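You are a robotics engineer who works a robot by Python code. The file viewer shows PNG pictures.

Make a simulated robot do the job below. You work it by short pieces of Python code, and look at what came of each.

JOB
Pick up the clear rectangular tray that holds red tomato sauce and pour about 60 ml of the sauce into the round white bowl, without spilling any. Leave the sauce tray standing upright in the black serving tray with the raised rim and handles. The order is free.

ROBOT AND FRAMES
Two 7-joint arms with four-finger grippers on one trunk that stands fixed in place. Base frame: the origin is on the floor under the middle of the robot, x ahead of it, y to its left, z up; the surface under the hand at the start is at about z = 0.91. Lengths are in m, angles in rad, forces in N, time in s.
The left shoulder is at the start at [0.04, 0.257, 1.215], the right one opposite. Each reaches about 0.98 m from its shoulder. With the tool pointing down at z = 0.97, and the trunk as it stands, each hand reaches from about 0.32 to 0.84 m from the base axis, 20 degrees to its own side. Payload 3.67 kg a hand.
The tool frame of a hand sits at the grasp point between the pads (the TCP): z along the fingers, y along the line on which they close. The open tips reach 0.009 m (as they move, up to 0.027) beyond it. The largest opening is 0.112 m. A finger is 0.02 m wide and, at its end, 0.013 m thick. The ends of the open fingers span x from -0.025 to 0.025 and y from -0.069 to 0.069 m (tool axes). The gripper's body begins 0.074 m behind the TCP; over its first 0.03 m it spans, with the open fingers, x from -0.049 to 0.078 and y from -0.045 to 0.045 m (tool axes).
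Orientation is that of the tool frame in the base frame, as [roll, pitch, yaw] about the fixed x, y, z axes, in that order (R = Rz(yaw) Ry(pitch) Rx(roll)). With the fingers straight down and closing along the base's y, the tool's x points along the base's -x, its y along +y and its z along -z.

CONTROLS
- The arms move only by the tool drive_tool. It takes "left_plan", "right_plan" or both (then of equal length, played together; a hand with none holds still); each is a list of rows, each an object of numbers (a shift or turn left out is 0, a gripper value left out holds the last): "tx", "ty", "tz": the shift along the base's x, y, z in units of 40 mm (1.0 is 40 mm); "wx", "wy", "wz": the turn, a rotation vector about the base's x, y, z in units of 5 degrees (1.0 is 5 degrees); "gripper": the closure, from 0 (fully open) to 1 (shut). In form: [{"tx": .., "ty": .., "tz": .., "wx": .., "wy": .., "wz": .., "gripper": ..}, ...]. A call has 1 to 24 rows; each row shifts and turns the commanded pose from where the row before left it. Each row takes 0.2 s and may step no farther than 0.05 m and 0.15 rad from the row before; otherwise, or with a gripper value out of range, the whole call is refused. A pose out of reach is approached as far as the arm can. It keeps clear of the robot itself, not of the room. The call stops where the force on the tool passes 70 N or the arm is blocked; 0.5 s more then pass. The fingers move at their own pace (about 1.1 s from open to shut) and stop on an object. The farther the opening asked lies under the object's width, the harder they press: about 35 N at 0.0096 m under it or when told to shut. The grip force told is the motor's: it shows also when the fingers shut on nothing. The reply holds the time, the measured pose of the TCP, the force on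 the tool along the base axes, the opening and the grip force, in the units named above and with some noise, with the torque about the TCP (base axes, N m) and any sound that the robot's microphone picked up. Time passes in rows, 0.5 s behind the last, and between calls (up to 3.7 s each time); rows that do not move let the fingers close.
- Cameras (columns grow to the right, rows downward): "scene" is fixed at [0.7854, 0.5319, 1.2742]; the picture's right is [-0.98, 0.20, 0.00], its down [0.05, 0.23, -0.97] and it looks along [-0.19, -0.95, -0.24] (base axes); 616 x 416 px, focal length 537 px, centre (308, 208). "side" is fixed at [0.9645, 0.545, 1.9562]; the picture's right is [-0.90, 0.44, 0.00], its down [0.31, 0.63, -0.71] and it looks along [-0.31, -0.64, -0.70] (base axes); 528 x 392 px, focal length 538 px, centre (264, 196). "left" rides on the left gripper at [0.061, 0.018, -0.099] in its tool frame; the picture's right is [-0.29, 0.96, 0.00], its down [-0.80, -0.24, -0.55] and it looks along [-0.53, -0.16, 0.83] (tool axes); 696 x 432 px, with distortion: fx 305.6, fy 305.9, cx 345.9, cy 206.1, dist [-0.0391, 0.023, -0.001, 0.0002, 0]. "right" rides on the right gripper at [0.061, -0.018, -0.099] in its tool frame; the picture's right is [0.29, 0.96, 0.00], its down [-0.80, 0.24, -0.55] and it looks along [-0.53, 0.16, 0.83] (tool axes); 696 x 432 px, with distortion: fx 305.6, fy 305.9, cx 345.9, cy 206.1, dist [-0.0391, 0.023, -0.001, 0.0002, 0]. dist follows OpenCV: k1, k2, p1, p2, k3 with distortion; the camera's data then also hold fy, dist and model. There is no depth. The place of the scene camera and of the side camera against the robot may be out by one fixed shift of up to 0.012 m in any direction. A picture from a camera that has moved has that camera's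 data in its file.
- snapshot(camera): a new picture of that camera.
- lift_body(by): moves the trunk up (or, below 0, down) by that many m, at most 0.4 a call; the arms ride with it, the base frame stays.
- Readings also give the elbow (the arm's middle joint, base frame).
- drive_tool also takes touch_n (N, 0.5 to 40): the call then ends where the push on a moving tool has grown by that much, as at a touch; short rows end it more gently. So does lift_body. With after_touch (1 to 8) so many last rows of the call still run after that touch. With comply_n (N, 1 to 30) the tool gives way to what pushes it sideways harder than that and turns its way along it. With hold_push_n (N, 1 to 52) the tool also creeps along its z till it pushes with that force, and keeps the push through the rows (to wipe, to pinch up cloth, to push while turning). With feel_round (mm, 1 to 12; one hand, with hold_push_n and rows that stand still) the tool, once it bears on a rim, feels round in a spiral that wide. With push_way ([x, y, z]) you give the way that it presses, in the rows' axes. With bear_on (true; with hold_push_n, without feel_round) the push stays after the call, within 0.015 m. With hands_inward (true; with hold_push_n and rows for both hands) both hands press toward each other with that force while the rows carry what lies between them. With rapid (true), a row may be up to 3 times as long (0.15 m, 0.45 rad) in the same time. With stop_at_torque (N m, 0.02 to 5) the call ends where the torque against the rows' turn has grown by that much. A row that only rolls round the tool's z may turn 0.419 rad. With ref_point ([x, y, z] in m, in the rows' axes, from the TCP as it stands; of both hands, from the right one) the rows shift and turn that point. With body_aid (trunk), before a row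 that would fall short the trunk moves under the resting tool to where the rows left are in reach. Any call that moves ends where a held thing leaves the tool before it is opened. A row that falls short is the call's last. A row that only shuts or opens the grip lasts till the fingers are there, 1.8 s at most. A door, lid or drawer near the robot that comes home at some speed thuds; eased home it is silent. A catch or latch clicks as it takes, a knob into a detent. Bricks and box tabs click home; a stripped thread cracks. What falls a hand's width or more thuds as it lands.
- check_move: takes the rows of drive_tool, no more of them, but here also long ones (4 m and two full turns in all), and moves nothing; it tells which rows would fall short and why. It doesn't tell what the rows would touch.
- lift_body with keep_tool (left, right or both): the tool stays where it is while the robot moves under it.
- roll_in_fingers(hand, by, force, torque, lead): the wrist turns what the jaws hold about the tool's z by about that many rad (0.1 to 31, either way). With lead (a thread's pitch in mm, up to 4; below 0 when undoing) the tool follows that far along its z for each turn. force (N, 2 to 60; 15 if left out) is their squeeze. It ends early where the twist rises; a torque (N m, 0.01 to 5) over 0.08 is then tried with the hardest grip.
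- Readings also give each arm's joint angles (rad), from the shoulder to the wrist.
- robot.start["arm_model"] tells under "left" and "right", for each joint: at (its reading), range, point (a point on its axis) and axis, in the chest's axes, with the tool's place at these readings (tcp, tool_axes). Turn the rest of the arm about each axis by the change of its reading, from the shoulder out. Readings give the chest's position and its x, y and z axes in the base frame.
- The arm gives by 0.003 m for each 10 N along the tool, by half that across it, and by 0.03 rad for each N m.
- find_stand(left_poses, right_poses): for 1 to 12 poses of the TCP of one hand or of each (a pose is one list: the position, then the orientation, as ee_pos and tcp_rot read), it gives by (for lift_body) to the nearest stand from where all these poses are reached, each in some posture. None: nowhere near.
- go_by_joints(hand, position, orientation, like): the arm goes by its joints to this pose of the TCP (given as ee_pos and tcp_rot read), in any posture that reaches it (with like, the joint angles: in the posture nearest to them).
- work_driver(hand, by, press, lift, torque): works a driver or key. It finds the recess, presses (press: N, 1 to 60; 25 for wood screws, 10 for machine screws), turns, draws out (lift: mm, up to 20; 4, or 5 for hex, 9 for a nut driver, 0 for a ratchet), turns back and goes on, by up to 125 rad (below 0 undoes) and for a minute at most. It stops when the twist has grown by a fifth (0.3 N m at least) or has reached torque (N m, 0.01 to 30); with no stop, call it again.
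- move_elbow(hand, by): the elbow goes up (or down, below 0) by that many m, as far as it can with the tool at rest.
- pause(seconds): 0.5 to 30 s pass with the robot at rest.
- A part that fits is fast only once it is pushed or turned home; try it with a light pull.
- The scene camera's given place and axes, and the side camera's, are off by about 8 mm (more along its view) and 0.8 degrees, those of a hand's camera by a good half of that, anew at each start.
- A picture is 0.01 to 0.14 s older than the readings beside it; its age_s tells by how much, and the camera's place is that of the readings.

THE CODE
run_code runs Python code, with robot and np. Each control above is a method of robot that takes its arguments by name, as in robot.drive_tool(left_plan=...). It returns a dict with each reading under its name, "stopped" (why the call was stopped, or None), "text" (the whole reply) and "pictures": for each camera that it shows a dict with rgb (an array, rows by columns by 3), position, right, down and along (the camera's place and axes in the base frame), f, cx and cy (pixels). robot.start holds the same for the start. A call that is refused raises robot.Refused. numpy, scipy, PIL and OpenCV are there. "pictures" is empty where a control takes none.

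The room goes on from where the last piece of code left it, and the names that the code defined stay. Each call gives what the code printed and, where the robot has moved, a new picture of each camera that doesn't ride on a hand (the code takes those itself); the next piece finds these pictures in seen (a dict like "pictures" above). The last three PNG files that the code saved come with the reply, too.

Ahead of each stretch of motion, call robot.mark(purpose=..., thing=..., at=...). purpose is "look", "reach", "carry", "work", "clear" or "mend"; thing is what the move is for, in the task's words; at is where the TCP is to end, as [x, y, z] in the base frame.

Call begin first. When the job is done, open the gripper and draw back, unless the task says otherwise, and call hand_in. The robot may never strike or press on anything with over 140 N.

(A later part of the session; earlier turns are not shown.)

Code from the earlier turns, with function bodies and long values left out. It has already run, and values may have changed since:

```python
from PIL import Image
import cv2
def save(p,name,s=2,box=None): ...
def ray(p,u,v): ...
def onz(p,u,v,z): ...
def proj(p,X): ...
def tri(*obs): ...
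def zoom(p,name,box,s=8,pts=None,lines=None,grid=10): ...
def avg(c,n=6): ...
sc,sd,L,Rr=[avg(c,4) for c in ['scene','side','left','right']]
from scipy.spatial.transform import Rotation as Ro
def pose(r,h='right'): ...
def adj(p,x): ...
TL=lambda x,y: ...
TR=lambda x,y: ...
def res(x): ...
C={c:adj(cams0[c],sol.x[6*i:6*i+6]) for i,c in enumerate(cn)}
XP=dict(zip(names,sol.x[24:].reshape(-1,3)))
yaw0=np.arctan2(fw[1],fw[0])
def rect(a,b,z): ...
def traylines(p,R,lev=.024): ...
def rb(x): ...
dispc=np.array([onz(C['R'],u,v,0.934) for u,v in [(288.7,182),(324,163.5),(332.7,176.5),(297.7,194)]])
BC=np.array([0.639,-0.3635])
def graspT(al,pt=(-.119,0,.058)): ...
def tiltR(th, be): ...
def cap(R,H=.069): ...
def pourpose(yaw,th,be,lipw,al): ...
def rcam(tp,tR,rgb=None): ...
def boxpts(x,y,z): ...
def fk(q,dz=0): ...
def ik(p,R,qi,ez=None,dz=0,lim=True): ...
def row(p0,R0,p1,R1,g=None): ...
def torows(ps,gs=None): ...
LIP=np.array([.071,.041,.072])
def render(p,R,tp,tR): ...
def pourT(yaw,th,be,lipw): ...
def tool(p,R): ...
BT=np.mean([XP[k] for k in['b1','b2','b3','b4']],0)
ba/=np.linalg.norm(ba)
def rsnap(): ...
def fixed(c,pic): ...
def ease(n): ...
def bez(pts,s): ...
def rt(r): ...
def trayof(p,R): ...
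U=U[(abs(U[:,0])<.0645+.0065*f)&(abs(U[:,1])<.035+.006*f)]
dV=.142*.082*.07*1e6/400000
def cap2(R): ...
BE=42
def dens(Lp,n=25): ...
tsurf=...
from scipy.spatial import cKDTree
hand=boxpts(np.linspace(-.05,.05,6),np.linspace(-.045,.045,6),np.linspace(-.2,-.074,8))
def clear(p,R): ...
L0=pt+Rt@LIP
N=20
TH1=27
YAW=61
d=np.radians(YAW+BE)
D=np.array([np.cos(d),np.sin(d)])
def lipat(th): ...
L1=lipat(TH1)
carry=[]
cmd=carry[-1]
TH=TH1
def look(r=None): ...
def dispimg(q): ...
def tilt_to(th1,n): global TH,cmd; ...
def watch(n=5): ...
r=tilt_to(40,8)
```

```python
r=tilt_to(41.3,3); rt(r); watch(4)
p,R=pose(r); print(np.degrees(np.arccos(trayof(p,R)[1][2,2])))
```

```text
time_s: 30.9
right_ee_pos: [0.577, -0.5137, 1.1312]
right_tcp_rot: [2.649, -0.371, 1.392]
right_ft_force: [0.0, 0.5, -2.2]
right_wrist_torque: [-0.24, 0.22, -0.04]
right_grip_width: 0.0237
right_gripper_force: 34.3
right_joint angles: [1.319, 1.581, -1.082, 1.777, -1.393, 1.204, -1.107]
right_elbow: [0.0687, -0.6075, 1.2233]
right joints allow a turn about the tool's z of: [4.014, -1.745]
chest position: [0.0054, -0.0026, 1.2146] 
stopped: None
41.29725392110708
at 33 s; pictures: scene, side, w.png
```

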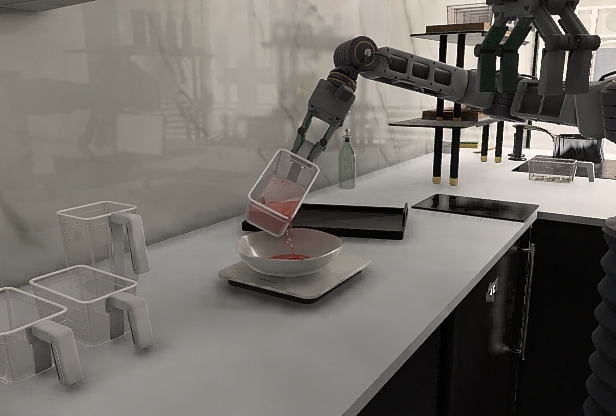

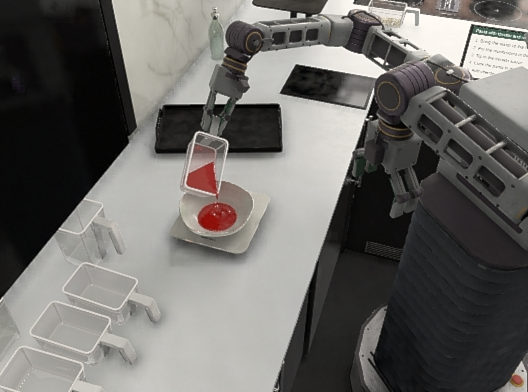

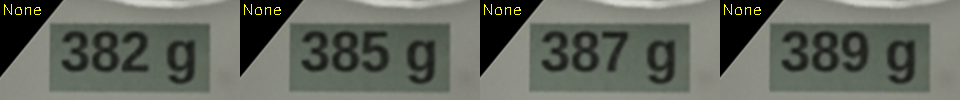

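```python
def lipat(th): return np.r_[BC+[.003,0]+.006*D, np.interp(th,[20,27,34,38],[1.062,1.047,1.036,1.033])]
ths=[39.5,36.5,33,29.5,26.5,24.3,23,22.5]
ps=[cmd]+[tool(*pourT(YAW,t,BE,lipat(t))) for t in ths]
robot.mark(purpose='work',thing='pour tomato sauce into the round white bowl',at=ps[-1][0].tolist())
r=robot.drive_tool(right_plan=torows(ps)); cmd=ps[-1]; TH=ths[-1]; rt(r); watch(2); q=look(r)
```

```text
time_s: 35.9
right_ee_pos: [0.5821, -0.538, 1.1054]
right_tcp_rot: [2.805, -0.671, 1.317]
right_ft_force: [0.1, -0.3, -2.5]
right_wrist_torque: [-0.21, 0.16, -0.01]
right_grip_width: 0.0237
right_gripper_force: 35.1
right_joint angles: [1.257, 1.553, -1.117, 1.55, -1.031, 1.203, -1.271]
right_elbow: [0.0787, -0.6036, 1.2179]
right joints allow a turn about the tool's z of: [4.189, -1.745]
chest position: [0.0055, -0.0027, 1.2146] 
stopped: None
tilt 22.47 lip [ 0.6405 -0.3574  1.0563] err [-0.0003  0.0002 -0.0008] [ 0.0822 -0.2145 -0.0144]
at 36 s; pictures: scene, side, w.png, a.png, c.png
```

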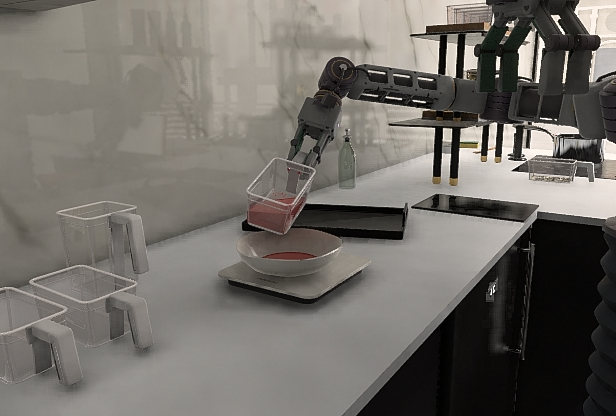

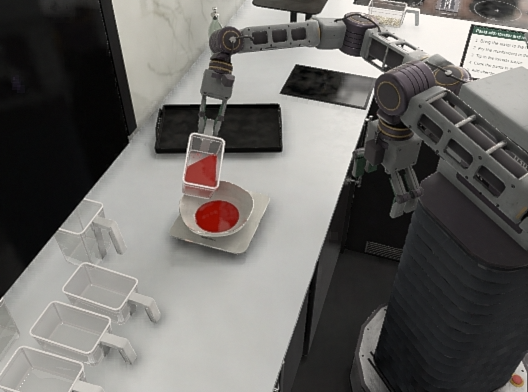

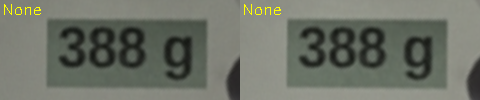

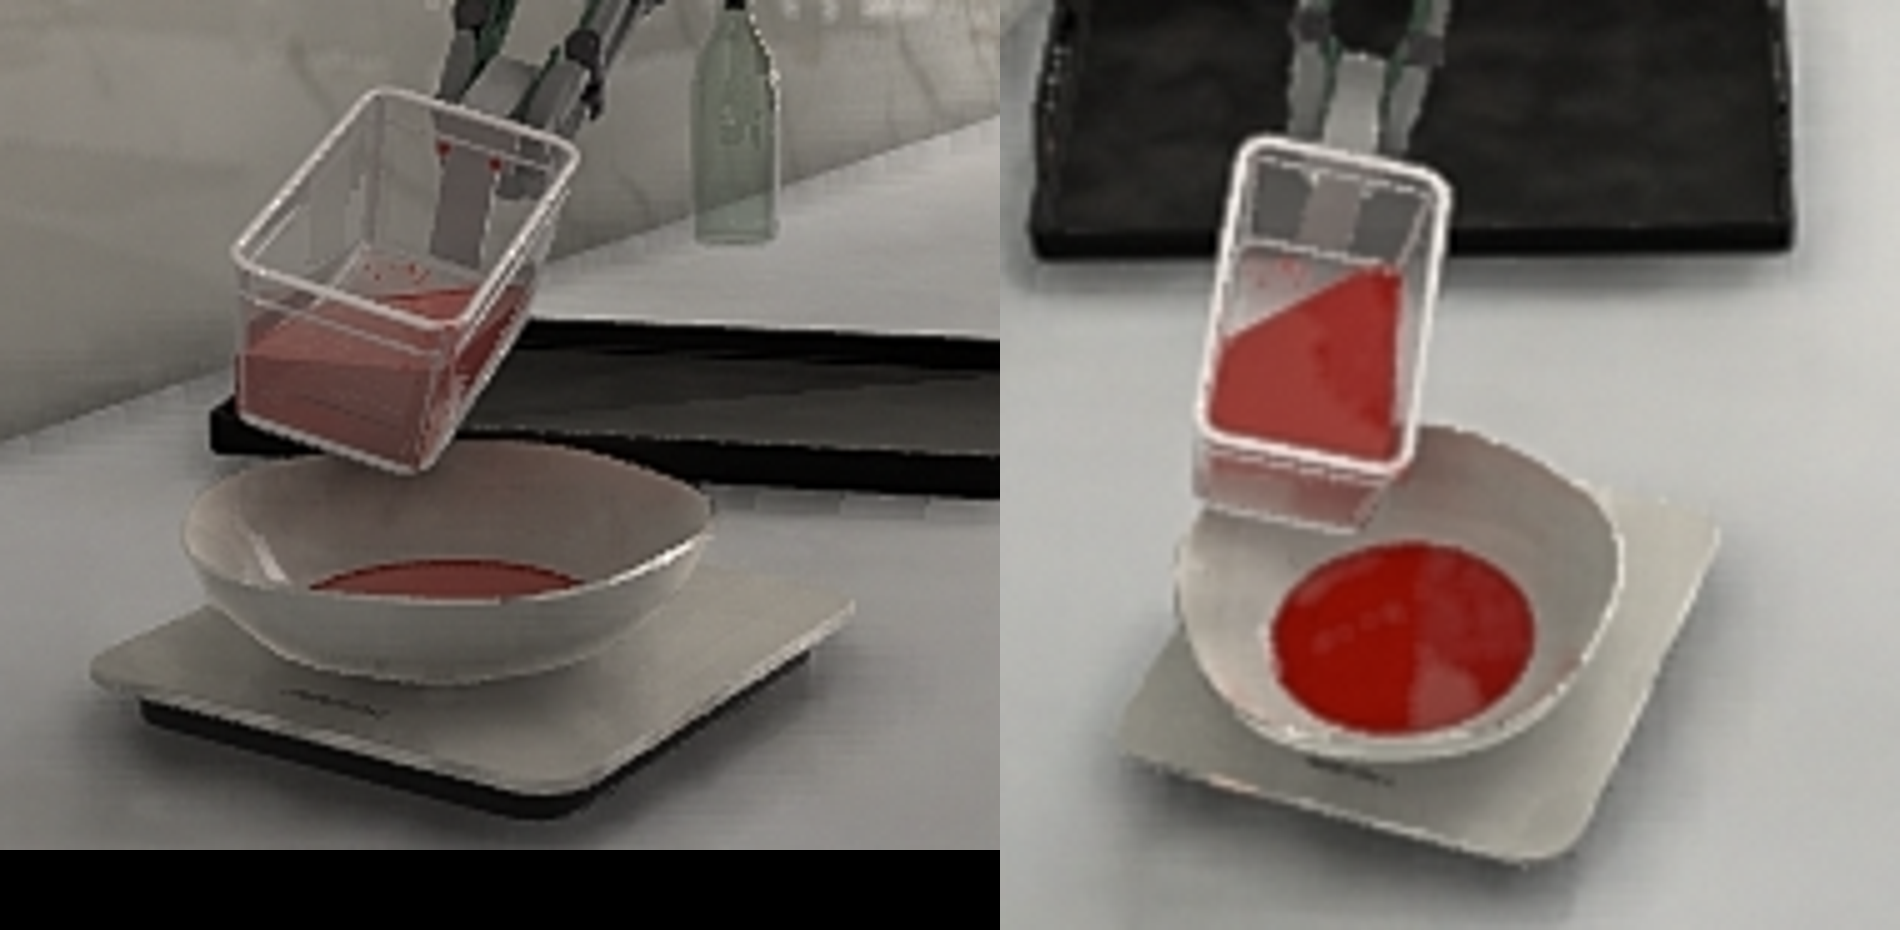

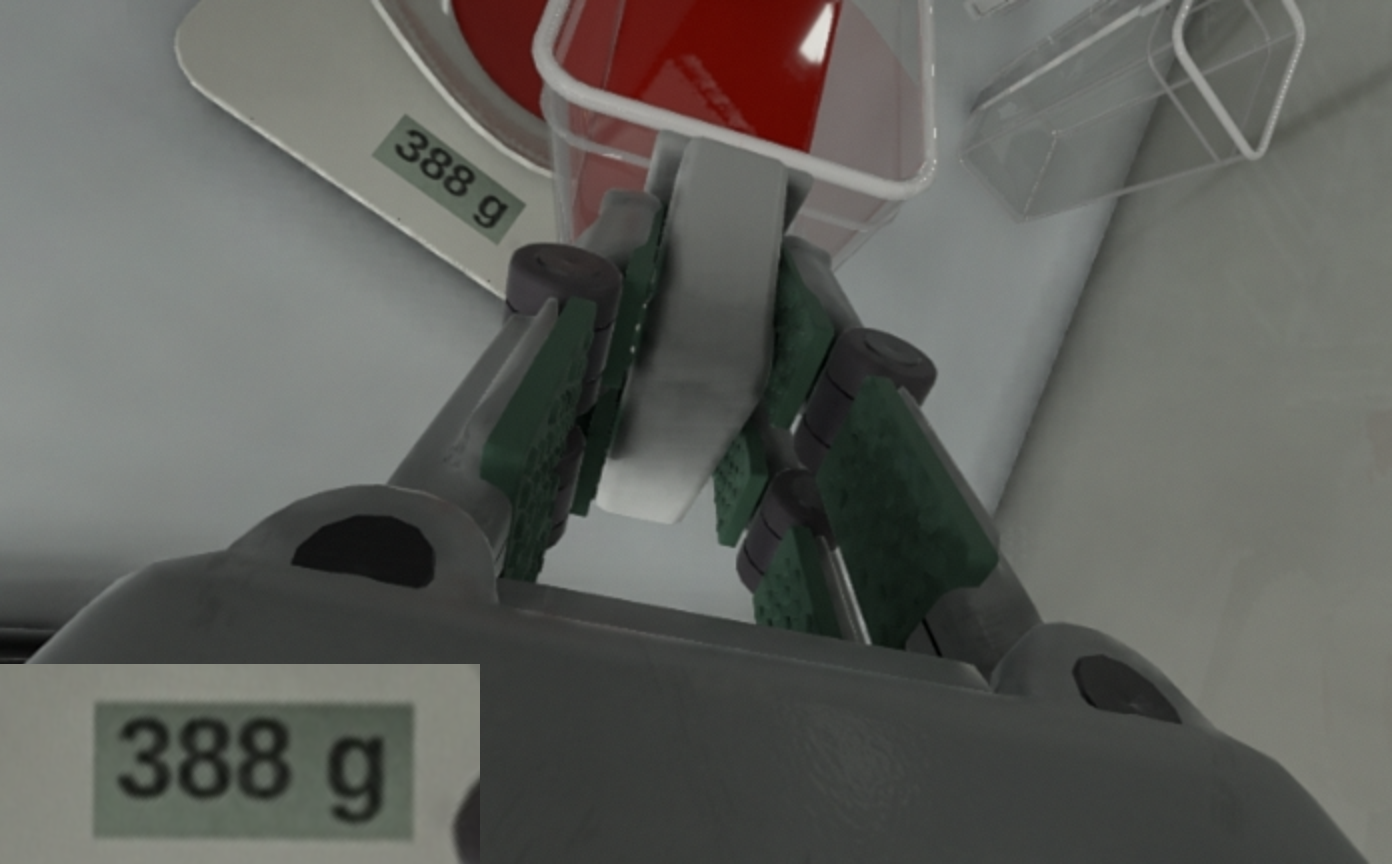

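```python
r=robot.pause(seconds=1.5); rt(r); watch(3); q=look(r)
```

```text
time_s: 37.9
right_ee_pos: [0.582, -0.538, 1.1056]
right_tcp_rot: [2.805, -0.671, 1.317]
right_ft_force: [1.2, 0.0, -2.6]
right_mean force: [-0.02, 0.0, -2.46]
right_wrist_torque: [-0.23, 0.14, 0.01]
right_grip_width: 0.0237
right_gripper_force: 34.7
right_joint angles: [1.257, 1.553, -1.117, 1.55, -1.031, 1.203, -1.271]
right_elbow: [0.0787, -0.6036, 1.2179]
chest position: [0.0054, -0.0027, 1.2146] 
stopped: None
tilt 22.47 lip [ 0.6404 -0.3574  1.0565] err [-0.0004  0.0002 -0.0006] [ 0.0822 -0.2145 -0.0144]
at 38 s; pictures: scene, side, w.png, a.png, c.png
```

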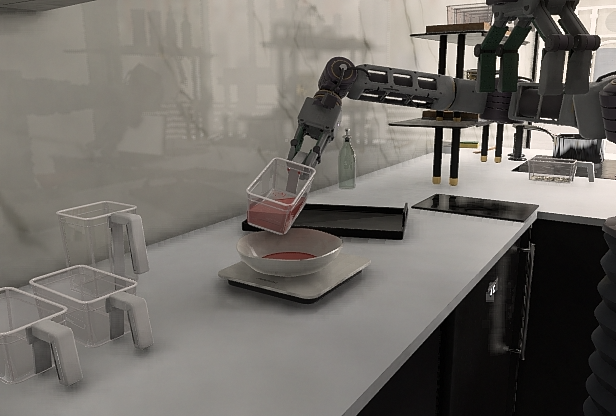

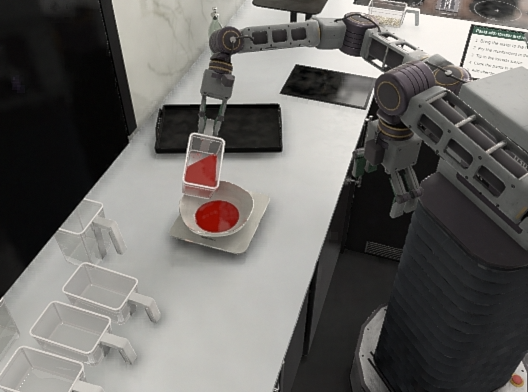

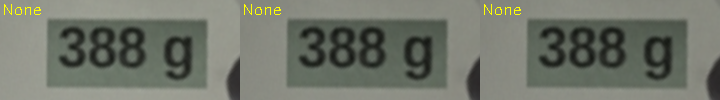

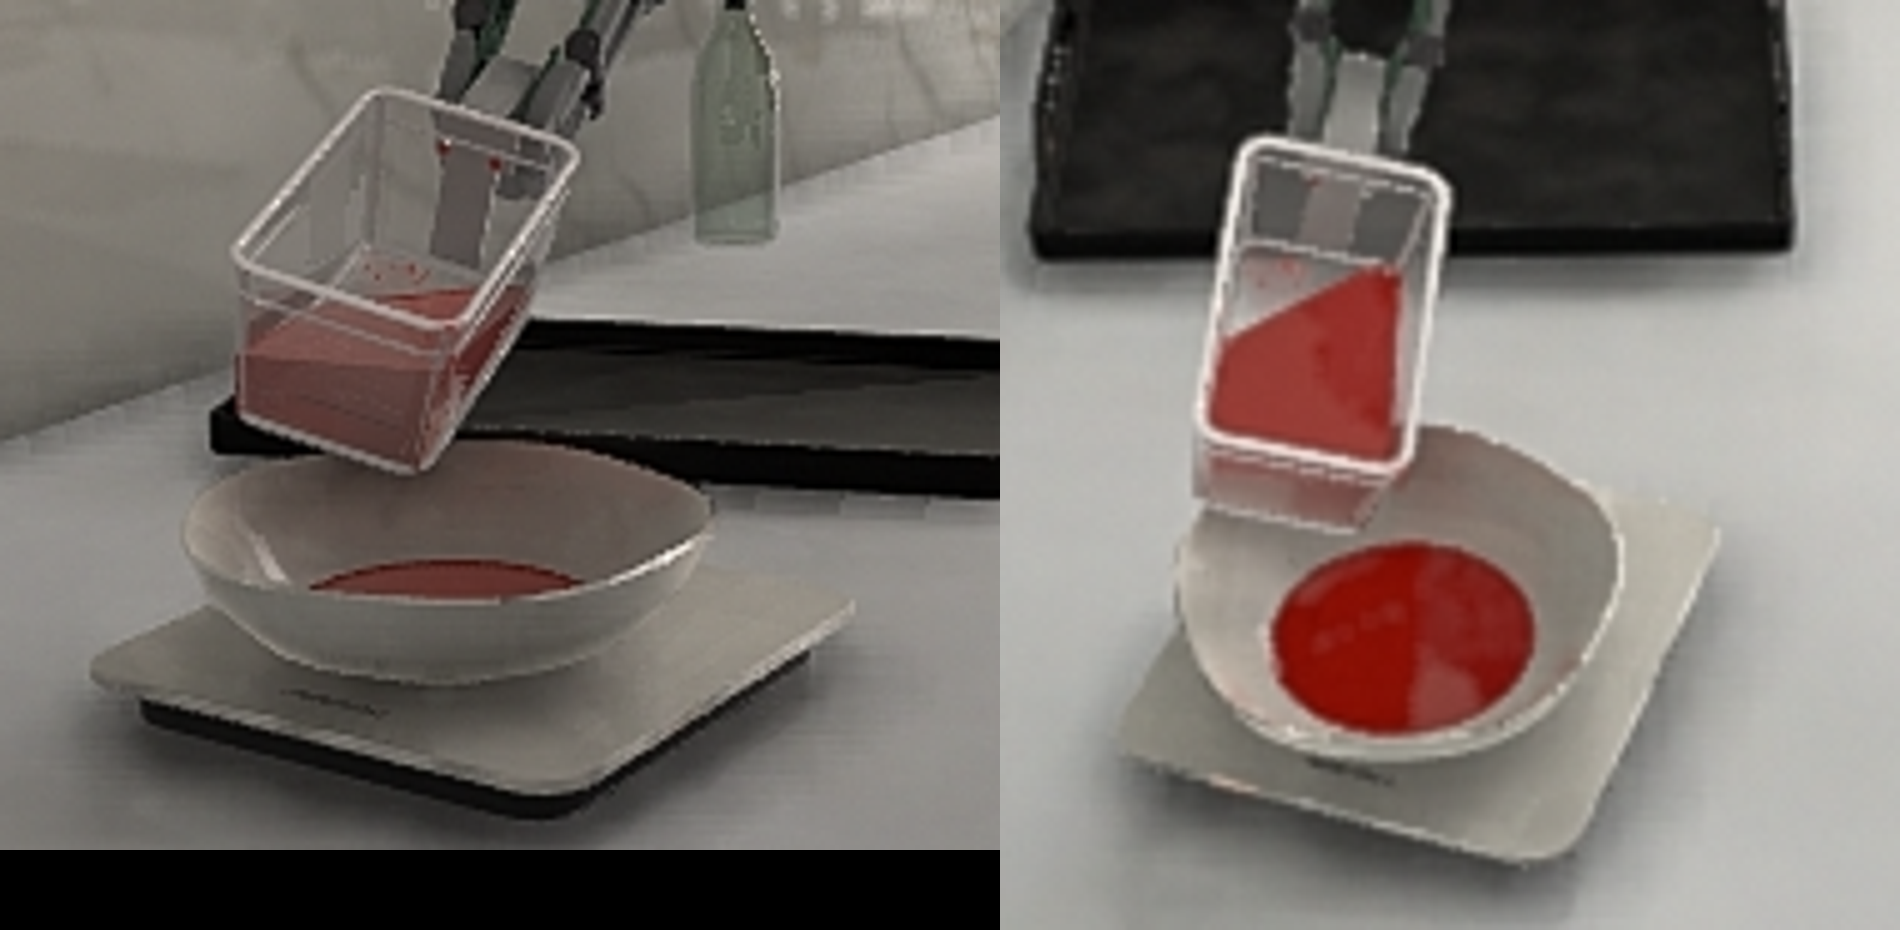

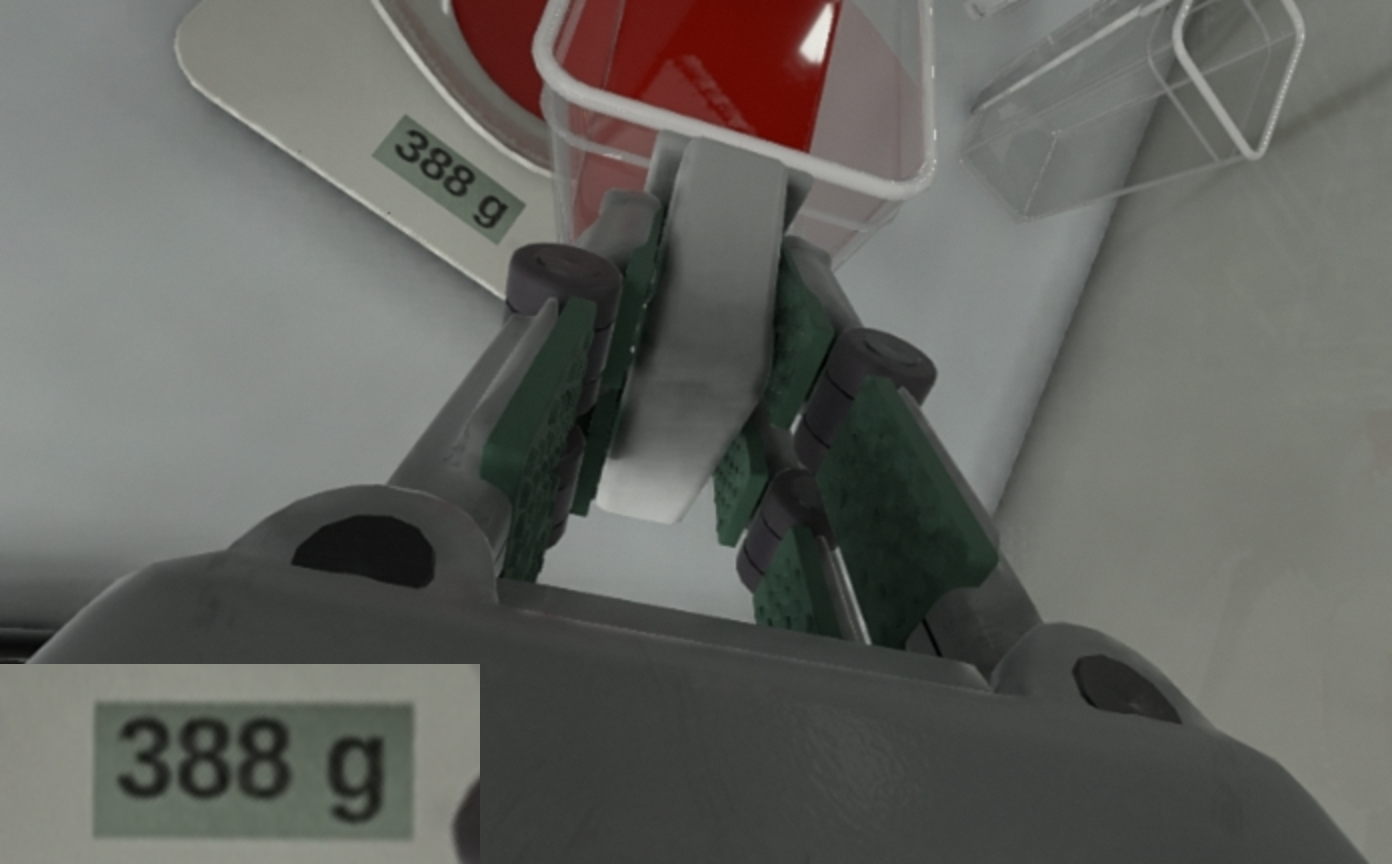

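```python
qs=[rsnap()[0] for _ in range(4)]; qa=dict(qs[0]); qa['rgb']=np.mean([a['rgb'].astype(float) for a in qs],0).astype(np.uint8)
sca=fixed('sc',avg('scene',4)); sda=fixed('sd',avg('side',4))
p,R=pose(r); pt,Rt=trayof(p,R)
def surf(pt,Rt,V):
    n=Rt[2]; h=np.sort(U@n)[int(V/dV)]
    b=rect(.0645,.035,.002); t=rect(.071,.041,.072); E=[(b[i],b[i+1]) for i in range(4)]+[(b[i],t[i]) for i in range(4)]
    X=np.array([a+(c-a)*(h-n@a)/(n@(c-a)) for a,c in E if (n@a-h)*(n@c-h)<0]); m=X.mean(0); X=X[np.argsort(np.arctan2(X[:,1]-m[1],X[:,0]-m[0]))]
    return pt+np.r_[X,X[:1]]@Rt.T
def LLs(pt): return [pt+rect(.073,.0432,.071)@Rt.T,pt+rect(.0645,.035,.002)@Rt.T,surf(pt,Rt,156)]
zoom(qa,'a.png',(170,0,480,150),5,lines=LLs(pt),grid=0)
zoom(sca,'b.png',(235,150,325,245),10,lines=LLs(pt+[-.002,0,0]))
zoom(sda,'c.png',(170,125,240,205),12,lines=LLs(pt+[-.002,0,0]))
```

```text
at 38 s; pictures: a.png, b.png, c.png
```

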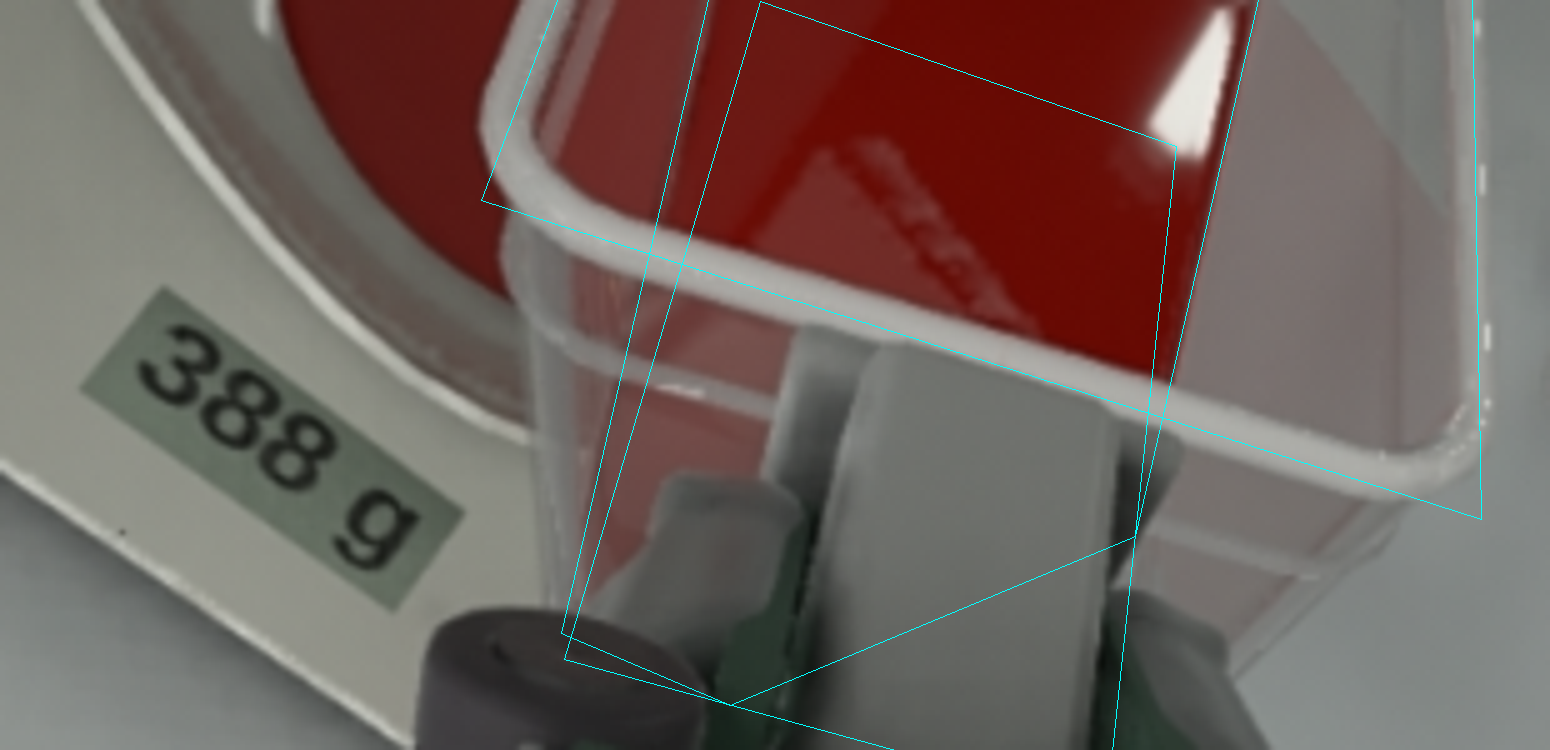

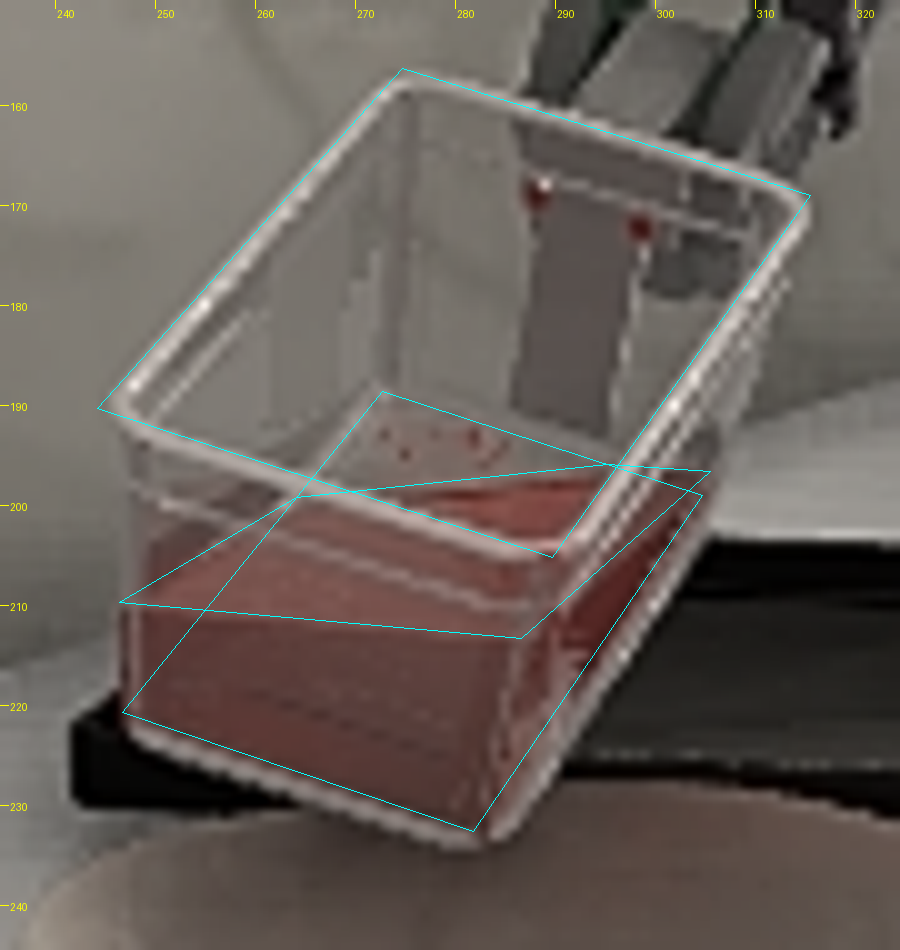

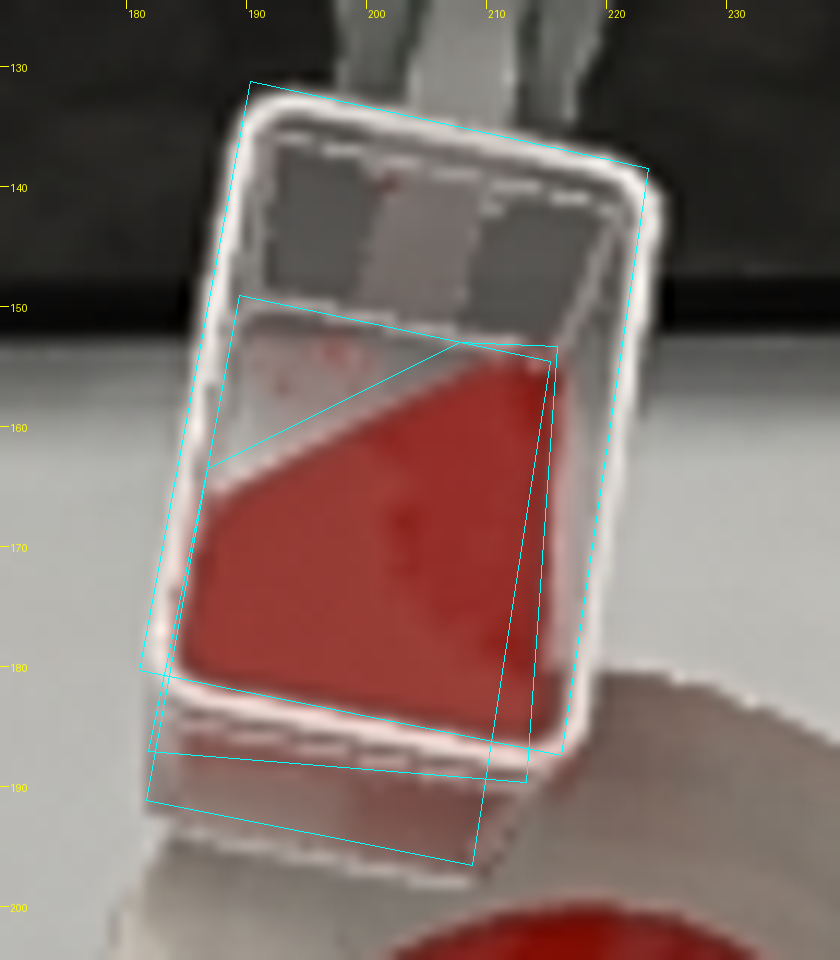

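```python
YF=-3; Pp=BT+0.055*ba; Pp[2]=0.927
pt0,Rt0=trayof(*cmd)
rimB=dens(np.array([XP[k] for k in['b1','b2','b4','b3','b1']]),60); bn=np.array([-ba[1],ba[0],0])
hB=np.vstack([np.linspace(BT+s*.19*ba-.06*bn,BT+s*.19*ba+.06*bn,20)+[0,0,.032] for s in(-1,1)])
kb=cKDTree(np.r_[rimB,hB])
N=22; car2=[]
for i,s in enumerate(ease(N)):
    u=np.clip(i/N/.45,0,1); th=TH*(1-u*u*(3-2*u)); v=np.clip(i/N/.85,0,1); yw=YAW+(YF-YAW)*v*v*(3-2*v)
    pc=bez([pt0,pt0+[-.02,-.07,.04],Pp+[.005,.02,.11],Pp+[0,0,.06],Pp],s); Rc=Ro.from_euler('z',yw,degrees=True).as_matrix()@tiltR(th,BE)
    tp,tR=tool(pc,Rc); car2.append((tp,tR)); print(i,round(th,1),round(yw),pc.round(3),tp.round(3),clear(pc,Rc)[0],round(kb.query(pc+tsurf@Rc.T)[0].min(),3),round(kb.query(tp+hand@tR.T)[0].min(),3))
c2=torows(car2); print(max(np.linalg.norm([a['tx'],a['ty'],a['tz']]) for a in c2)*.04,max(np.linalg.norm([a['wx'],a['wy'],a['wz']]) for a in c2)*5, robot.check_move(right_plan=c2+[{'tz':-.5},{'tx':-1.5,'tz':3}])['text'])
print('rack',onz(C['sc'],437,184,.91),'card',onz(C['sd'],463,66,.91))
```

```text
0 22.5 61 [ 0.647 -0.461  1.021] [ 0.582 -0.538  1.106] 0.023 0.164 0.19
1 21.9 60 [ 0.646 -0.462  1.022] [ 0.581 -0.54   1.106] 0.024 0.163 0.189
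2 20.1 59 [ 0.645 -0.468  1.024] [ 0.578 -0.546  1.107] 0.026 0.159 0.188
3 17.6 57 [ 0.642 -0.477  1.028] [ 0.573 -0.556  1.108] 0.029 0.154 0.186
4 14.4 53 [ 0.637 -0.491  1.032] [ 0.564 -0.57   1.108] 0.033 0.147 0.183
5 11.1 50 [ 0.63  -0.509  1.036] [ 0.552 -0.589  1.107] 0.036 0.138 0.181
6 7.7 45 [ 0.62  -0.533  1.038] [ 0.537 -0.61   1.105] 0.039 0.129 0.18
7 4.7 41 [ 0.609 -0.56   1.039] [ 0.519 -0.634  1.102] 0.053 0.118 0.177
8 2.2 36 [ 0.597 -0.59   1.038] [ 0.5   -0.658  1.097] 0.078 0.109 0.164
9 0.5 31 [ 0.583 -0.621  1.035] [ 0.48  -0.682  1.091] 0.107 0.103 0.152
10 0.0 26 [ 0.57  -0.652  1.03 ] [ 0.462 -0.704  1.085] 0.138 0.098 0.14
11 0.0 21 [ 0.558 -0.68   1.023] [ 0.446 -0.722  1.078] 0.168 0.09 0.129
12 0.0 16 [ 0.548 -0.704  1.014] [ 0.432 -0.737  1.069] 0.195 0.081 0.117
13 0.0 11 [ 0.539 -0.724  1.003] [ 0.421 -0.747  1.059] 0.219 0.071 0.104
14 0.0 7 [ 0.533 -0.739  0.992] [ 0.414 -0.754  1.047] 0.236 0.062 0.092
15 0.0 4 [ 0.528 -0.75   0.98 ] [ 0.408 -0.757  1.036] 0.25 0.057 0.08
16 0.0 1 [ 0.525 -0.757  0.968] [ 0.405 -0.758  1.024] 0.259 0.055 0.069
17 0.0 -2 [ 0.524 -0.761  0.957] [ 0.404 -0.758  1.013] 0.264 0.053 0.059
18 0.0 -3 [ 0.523 -0.763  0.947] [ 0.403 -0.758  1.003] 0.267 0.053 0.05
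19 0.0 -3 [ 0.522 -0.764  0.939] [ 0.403 -0.758  0.995] 0.267 0.052 0.043
20 0.0 -3 [ 0.522 -0.765  0.933] [ 0.403 -0.758  0.988] 0.267 0.052 0.038
21 0.0 -3 [ 0.522 -0.765  0.928] [ 0.403 -0.758  0.984] 0.267 0.052 0.034
22 0.0 -3 [ 0.522 -0.765  0.927] [ 0.403 -0.758  0.982] 0.267 0.052 0.033
0.031533760409235834 5.56935050872667 every row is in reach
rack [-0.0161 -1.1527  0.91  ] card [-0.4903 -0.7056  0.91  ]
at 38 s; pictures: scene, side
```

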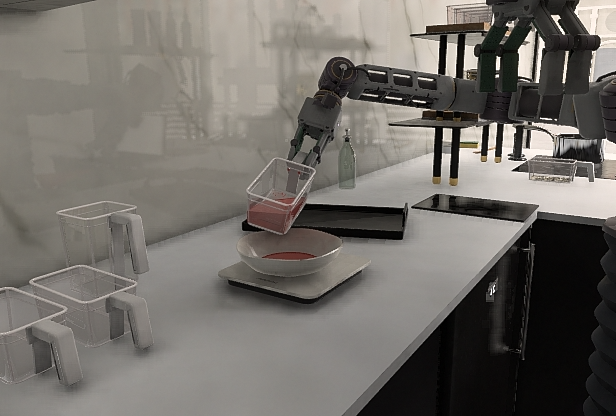

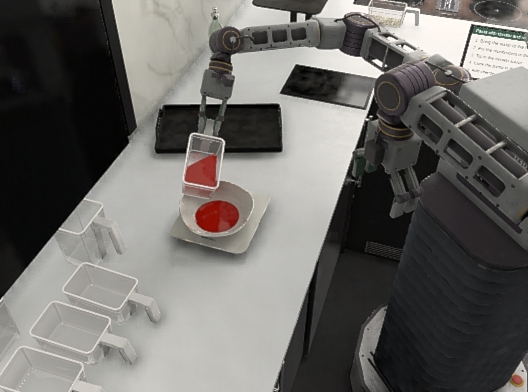

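```python
robot.mark(purpose='carry',thing='sauce tray into the black serving tray',at=(car2[-1][0]-[0,0,.012]).tolist())
r=robot.drive_tool(right_plan=c2); cmd=car2[-1]; rt(r)
p,R=pose(r); pt,Rt=trayof(p,R); print(pt,np.degrees(Ro.from_matrix(Rt).as_euler('xyz')))
def look2():
    q,s=rsnap(); save(q,'c.png',2)
    zoom(fixed('sc',robot.snapshot(camera='scene')['pictures']['scene']),'a.png',(230,130,440,290),6,grid=0)
    zoom(fixed('sd',robot.snapshot(camera='side')['pictures']['side']),'b.png',(145,55,320,170),8,grid=0)
look2()
```

```text
time_s: 43.4
right_ee_pos: [0.4029, -0.7581, 0.9832]
right_tcp_rot: [-3.137, -0.989, -0.055]
right_ft_force: [0.0, 1.5, -2.4]
right_wrist_torque: [-0.02, 0.23, -0.01]
right_grip_width: 0.0237
right_gripper_force: 34.5
right_joint angles: [1.269, 2.129, -1.693, 1.756, -0.501, 0.358, -1.141]
right_elbow: [-0.1164, -0.5719, 1.2609]
right joints allow a turn about the tool's z of: [5.411, -2.269]
chest position: [0.0029, -0.0034, 1.2161] 
stopped: None
[ 0.5224 -0.7641  0.927 ] [ 0.1446  0.3342 -2.9306]
at 43 s; pictures: scene, side, c.png, a.png, b.png
```

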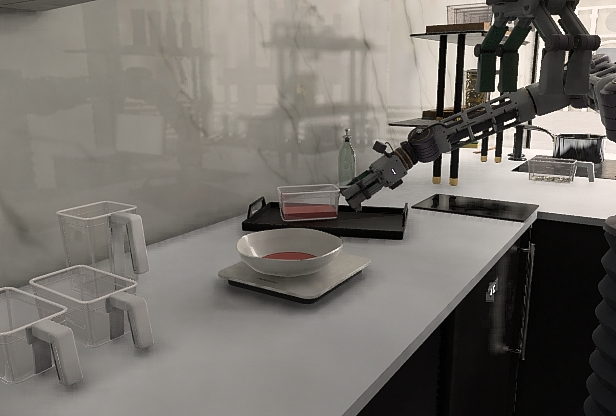

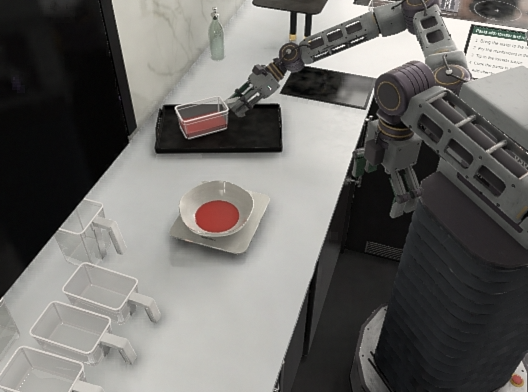

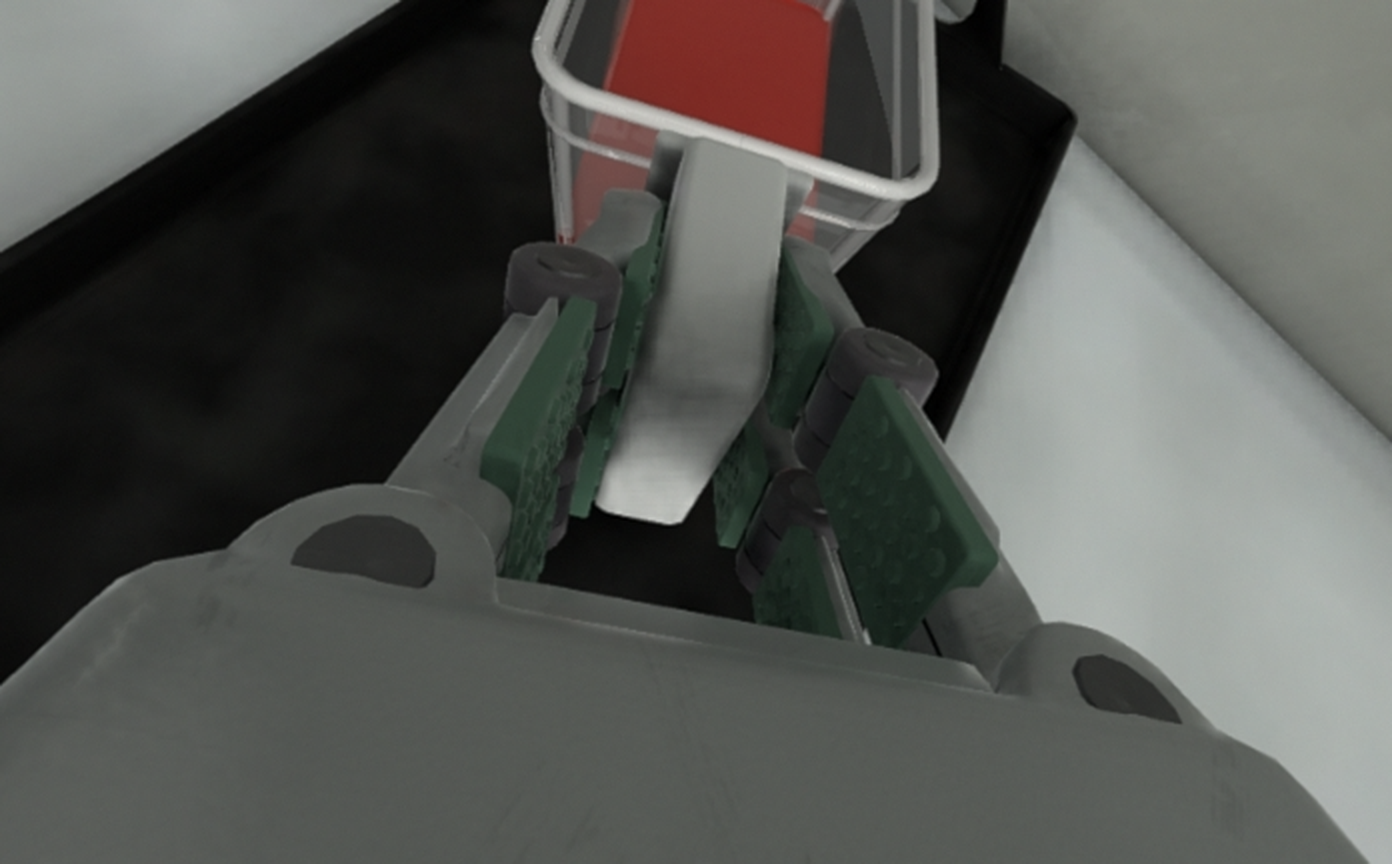

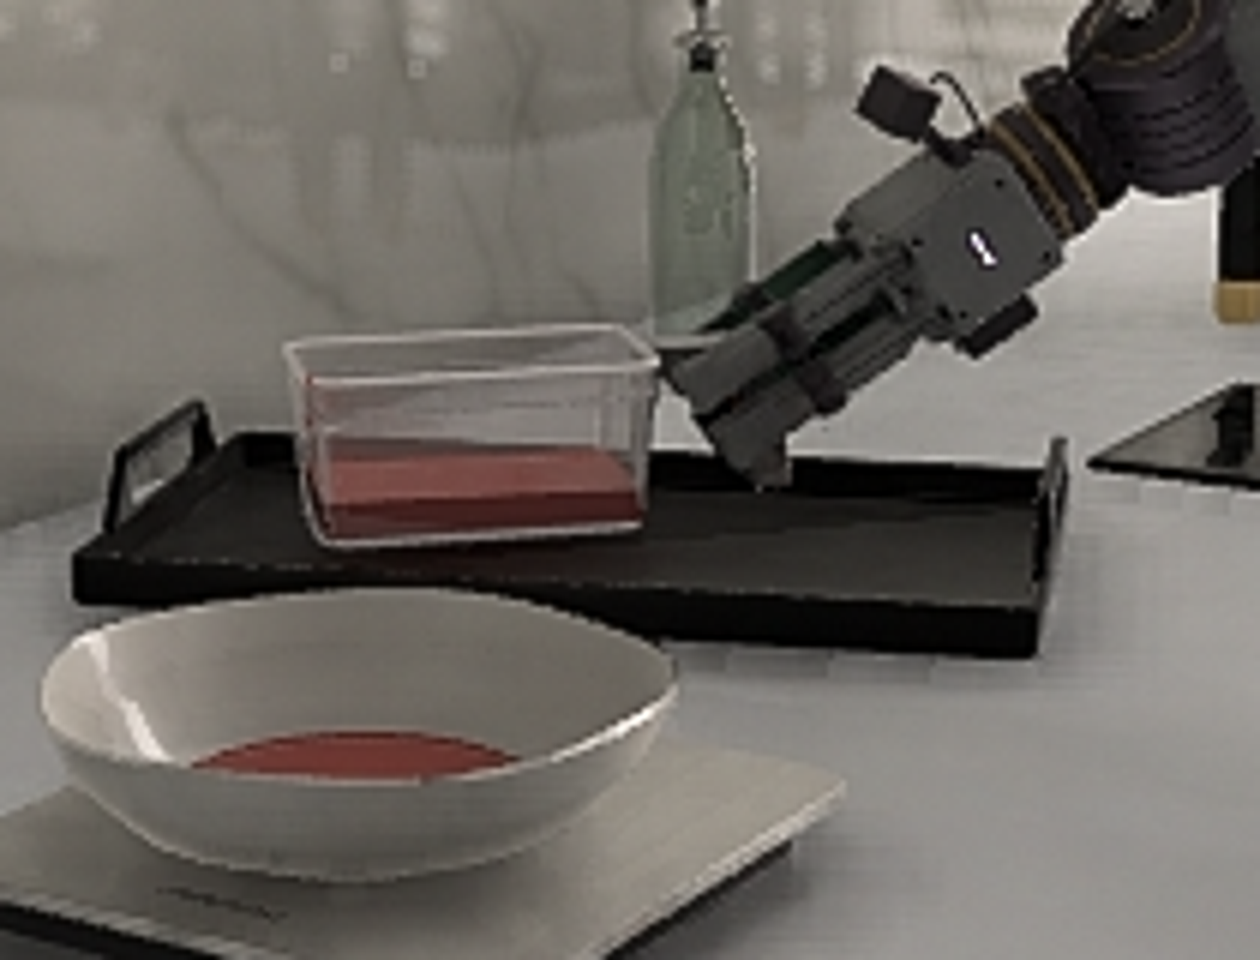

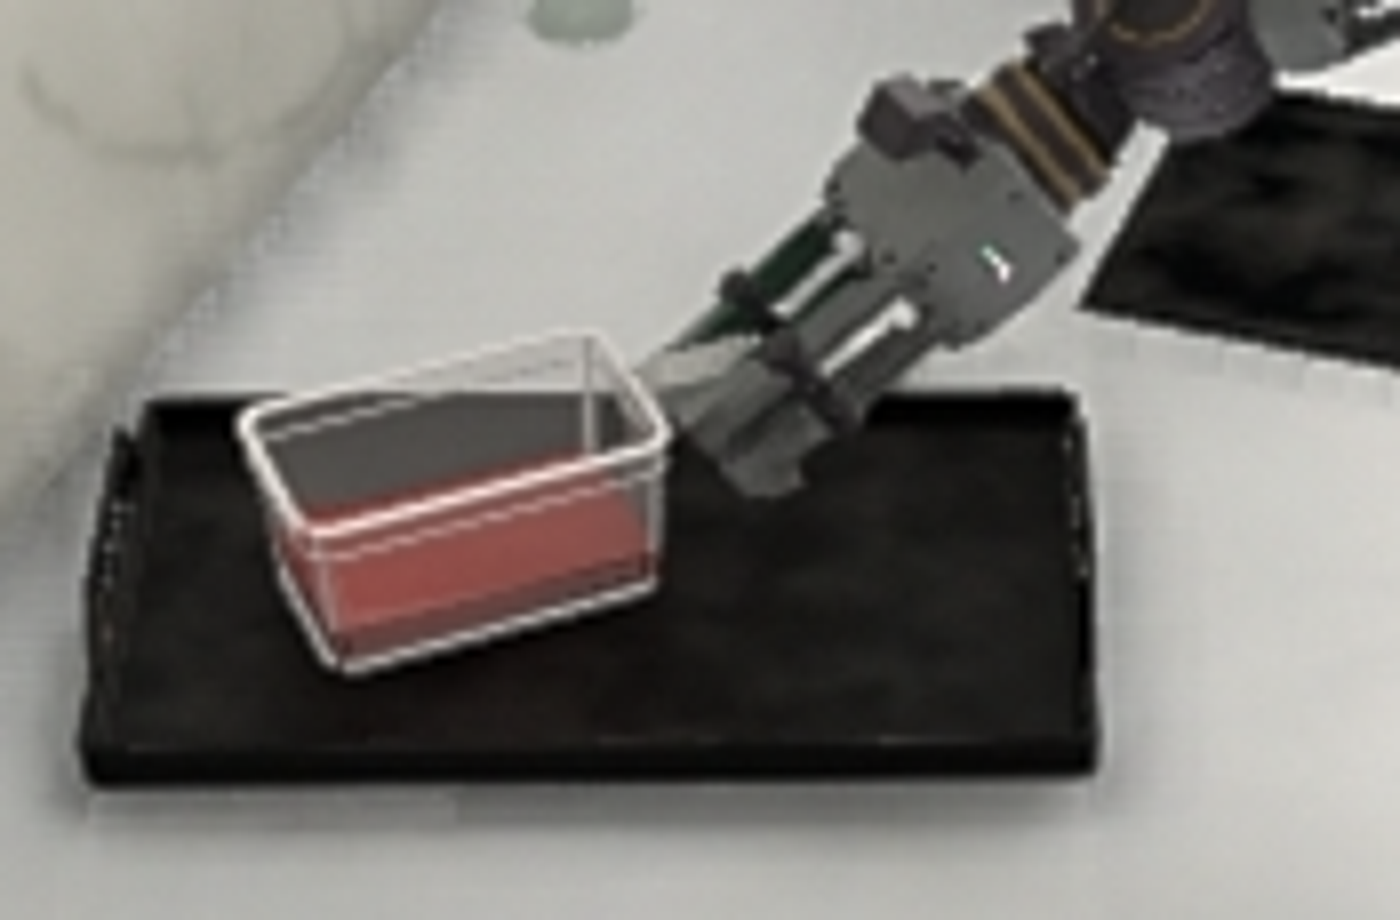

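```python
r=robot.drive_tool(right_plan=[{'tz':-.1}]+[{'tz':-.05}]*8,touch_n=3.0); rt(r)
p,R=pose(r); pt,Rt=trayof(p,R); print(pt,np.degrees(Ro.from_matrix(Rt).as_euler('xyz')))
```

```text
time_s: 45.5
right_ee_pos: [0.4031, -0.7576, 0.9716]
right_tcp_rot: [-3.138, -0.995, -0.055]
right_ft_force: [-0.9, -0.5, -0.3]
right_wrist_torque: [-0.08, -0.04, -0.05]
right_grip_width: 0.0237
right_gripper_force: 35.0
right_joint angles: [1.306, 2.115, -1.74, 1.742, -0.487, 0.346, -1.176]
right_elbow: [-0.1122, -0.5744, 1.2544]
right joints allow a turn about the tool's z of: [5.411, -2.269]
chest position: [0.0028, -0.0034, 1.2161]
stopped in row 8 (right hand): the force on the tool changed by as much as was asked; the commanded pose now lies on the row's line, as far along as the tool got 
stopped: stopped in row 8 (right hand): the force on the tool changed by as much as was asked; the commanded pose now lies on the row's line, as far along as the tool got
[ 0.523  -0.7637  0.9161] [ 0.1121 -0.0095 -2.9786]
at 46 s; pictures: scene, side
```

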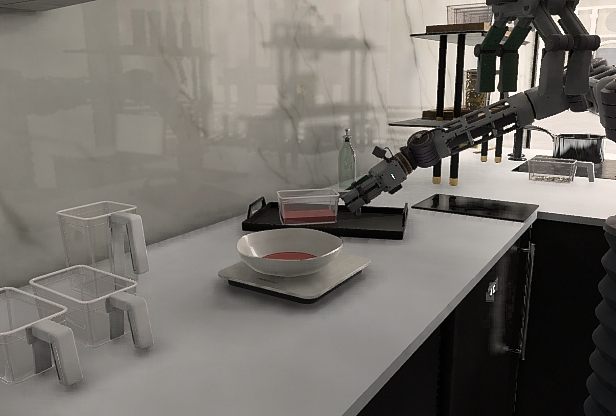

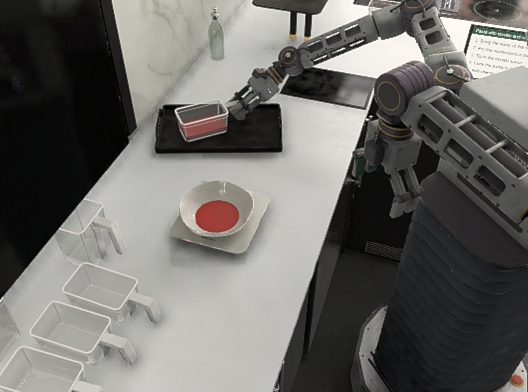

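```python
End=p+[-.045,.002,.14]
ps=[(bez([p,p+[-.03,.002,.04],End],s),R) for s in ease(7)]
robot.mark(purpose='clear',thing='sauce tray',at=End.tolist())
r=robot.drive_tool(right_plan=[{'gripper':.5}]+torows(ps,[.4,.25,.1,0,0,0,0])); rt(r)
look2()
a=fixed('sc',avg('scene',3)); b=fixed('sd',avg('side',3))
save(np.vstack([np.hstack([sc['rgb'][:392],sd['rgb']]),np.hstack([a['rgb'][:392],b['rgb']])]),'b.png',1.6)
```

```text
time_s: 48.0
right_ee_pos: [0.3573, -0.7562, 1.1101]
right_tcp_rot: [-3.133, -0.992, -0.06]
right_ft_force: [0.0, -0.2, 0.0]
right_wrist_torque: [-0.02, 0.01, 0.01]
right_grip_width: 0.1114
right_gripper_force: 0.0
right_joint angles: [1.114, 2.347, -1.398, 1.852, -0.503, 0.529, -0.983]
right_elbow: [-0.1617, -0.531, 1.3193]
right joints allow a turn about the tool's z of: [5.061, -2.443]
chest position: [0.0025, -0.003, 1.2161] 
stopped: None
at 48 s; pictures: scene, side, c.png, a.png, b.png
```

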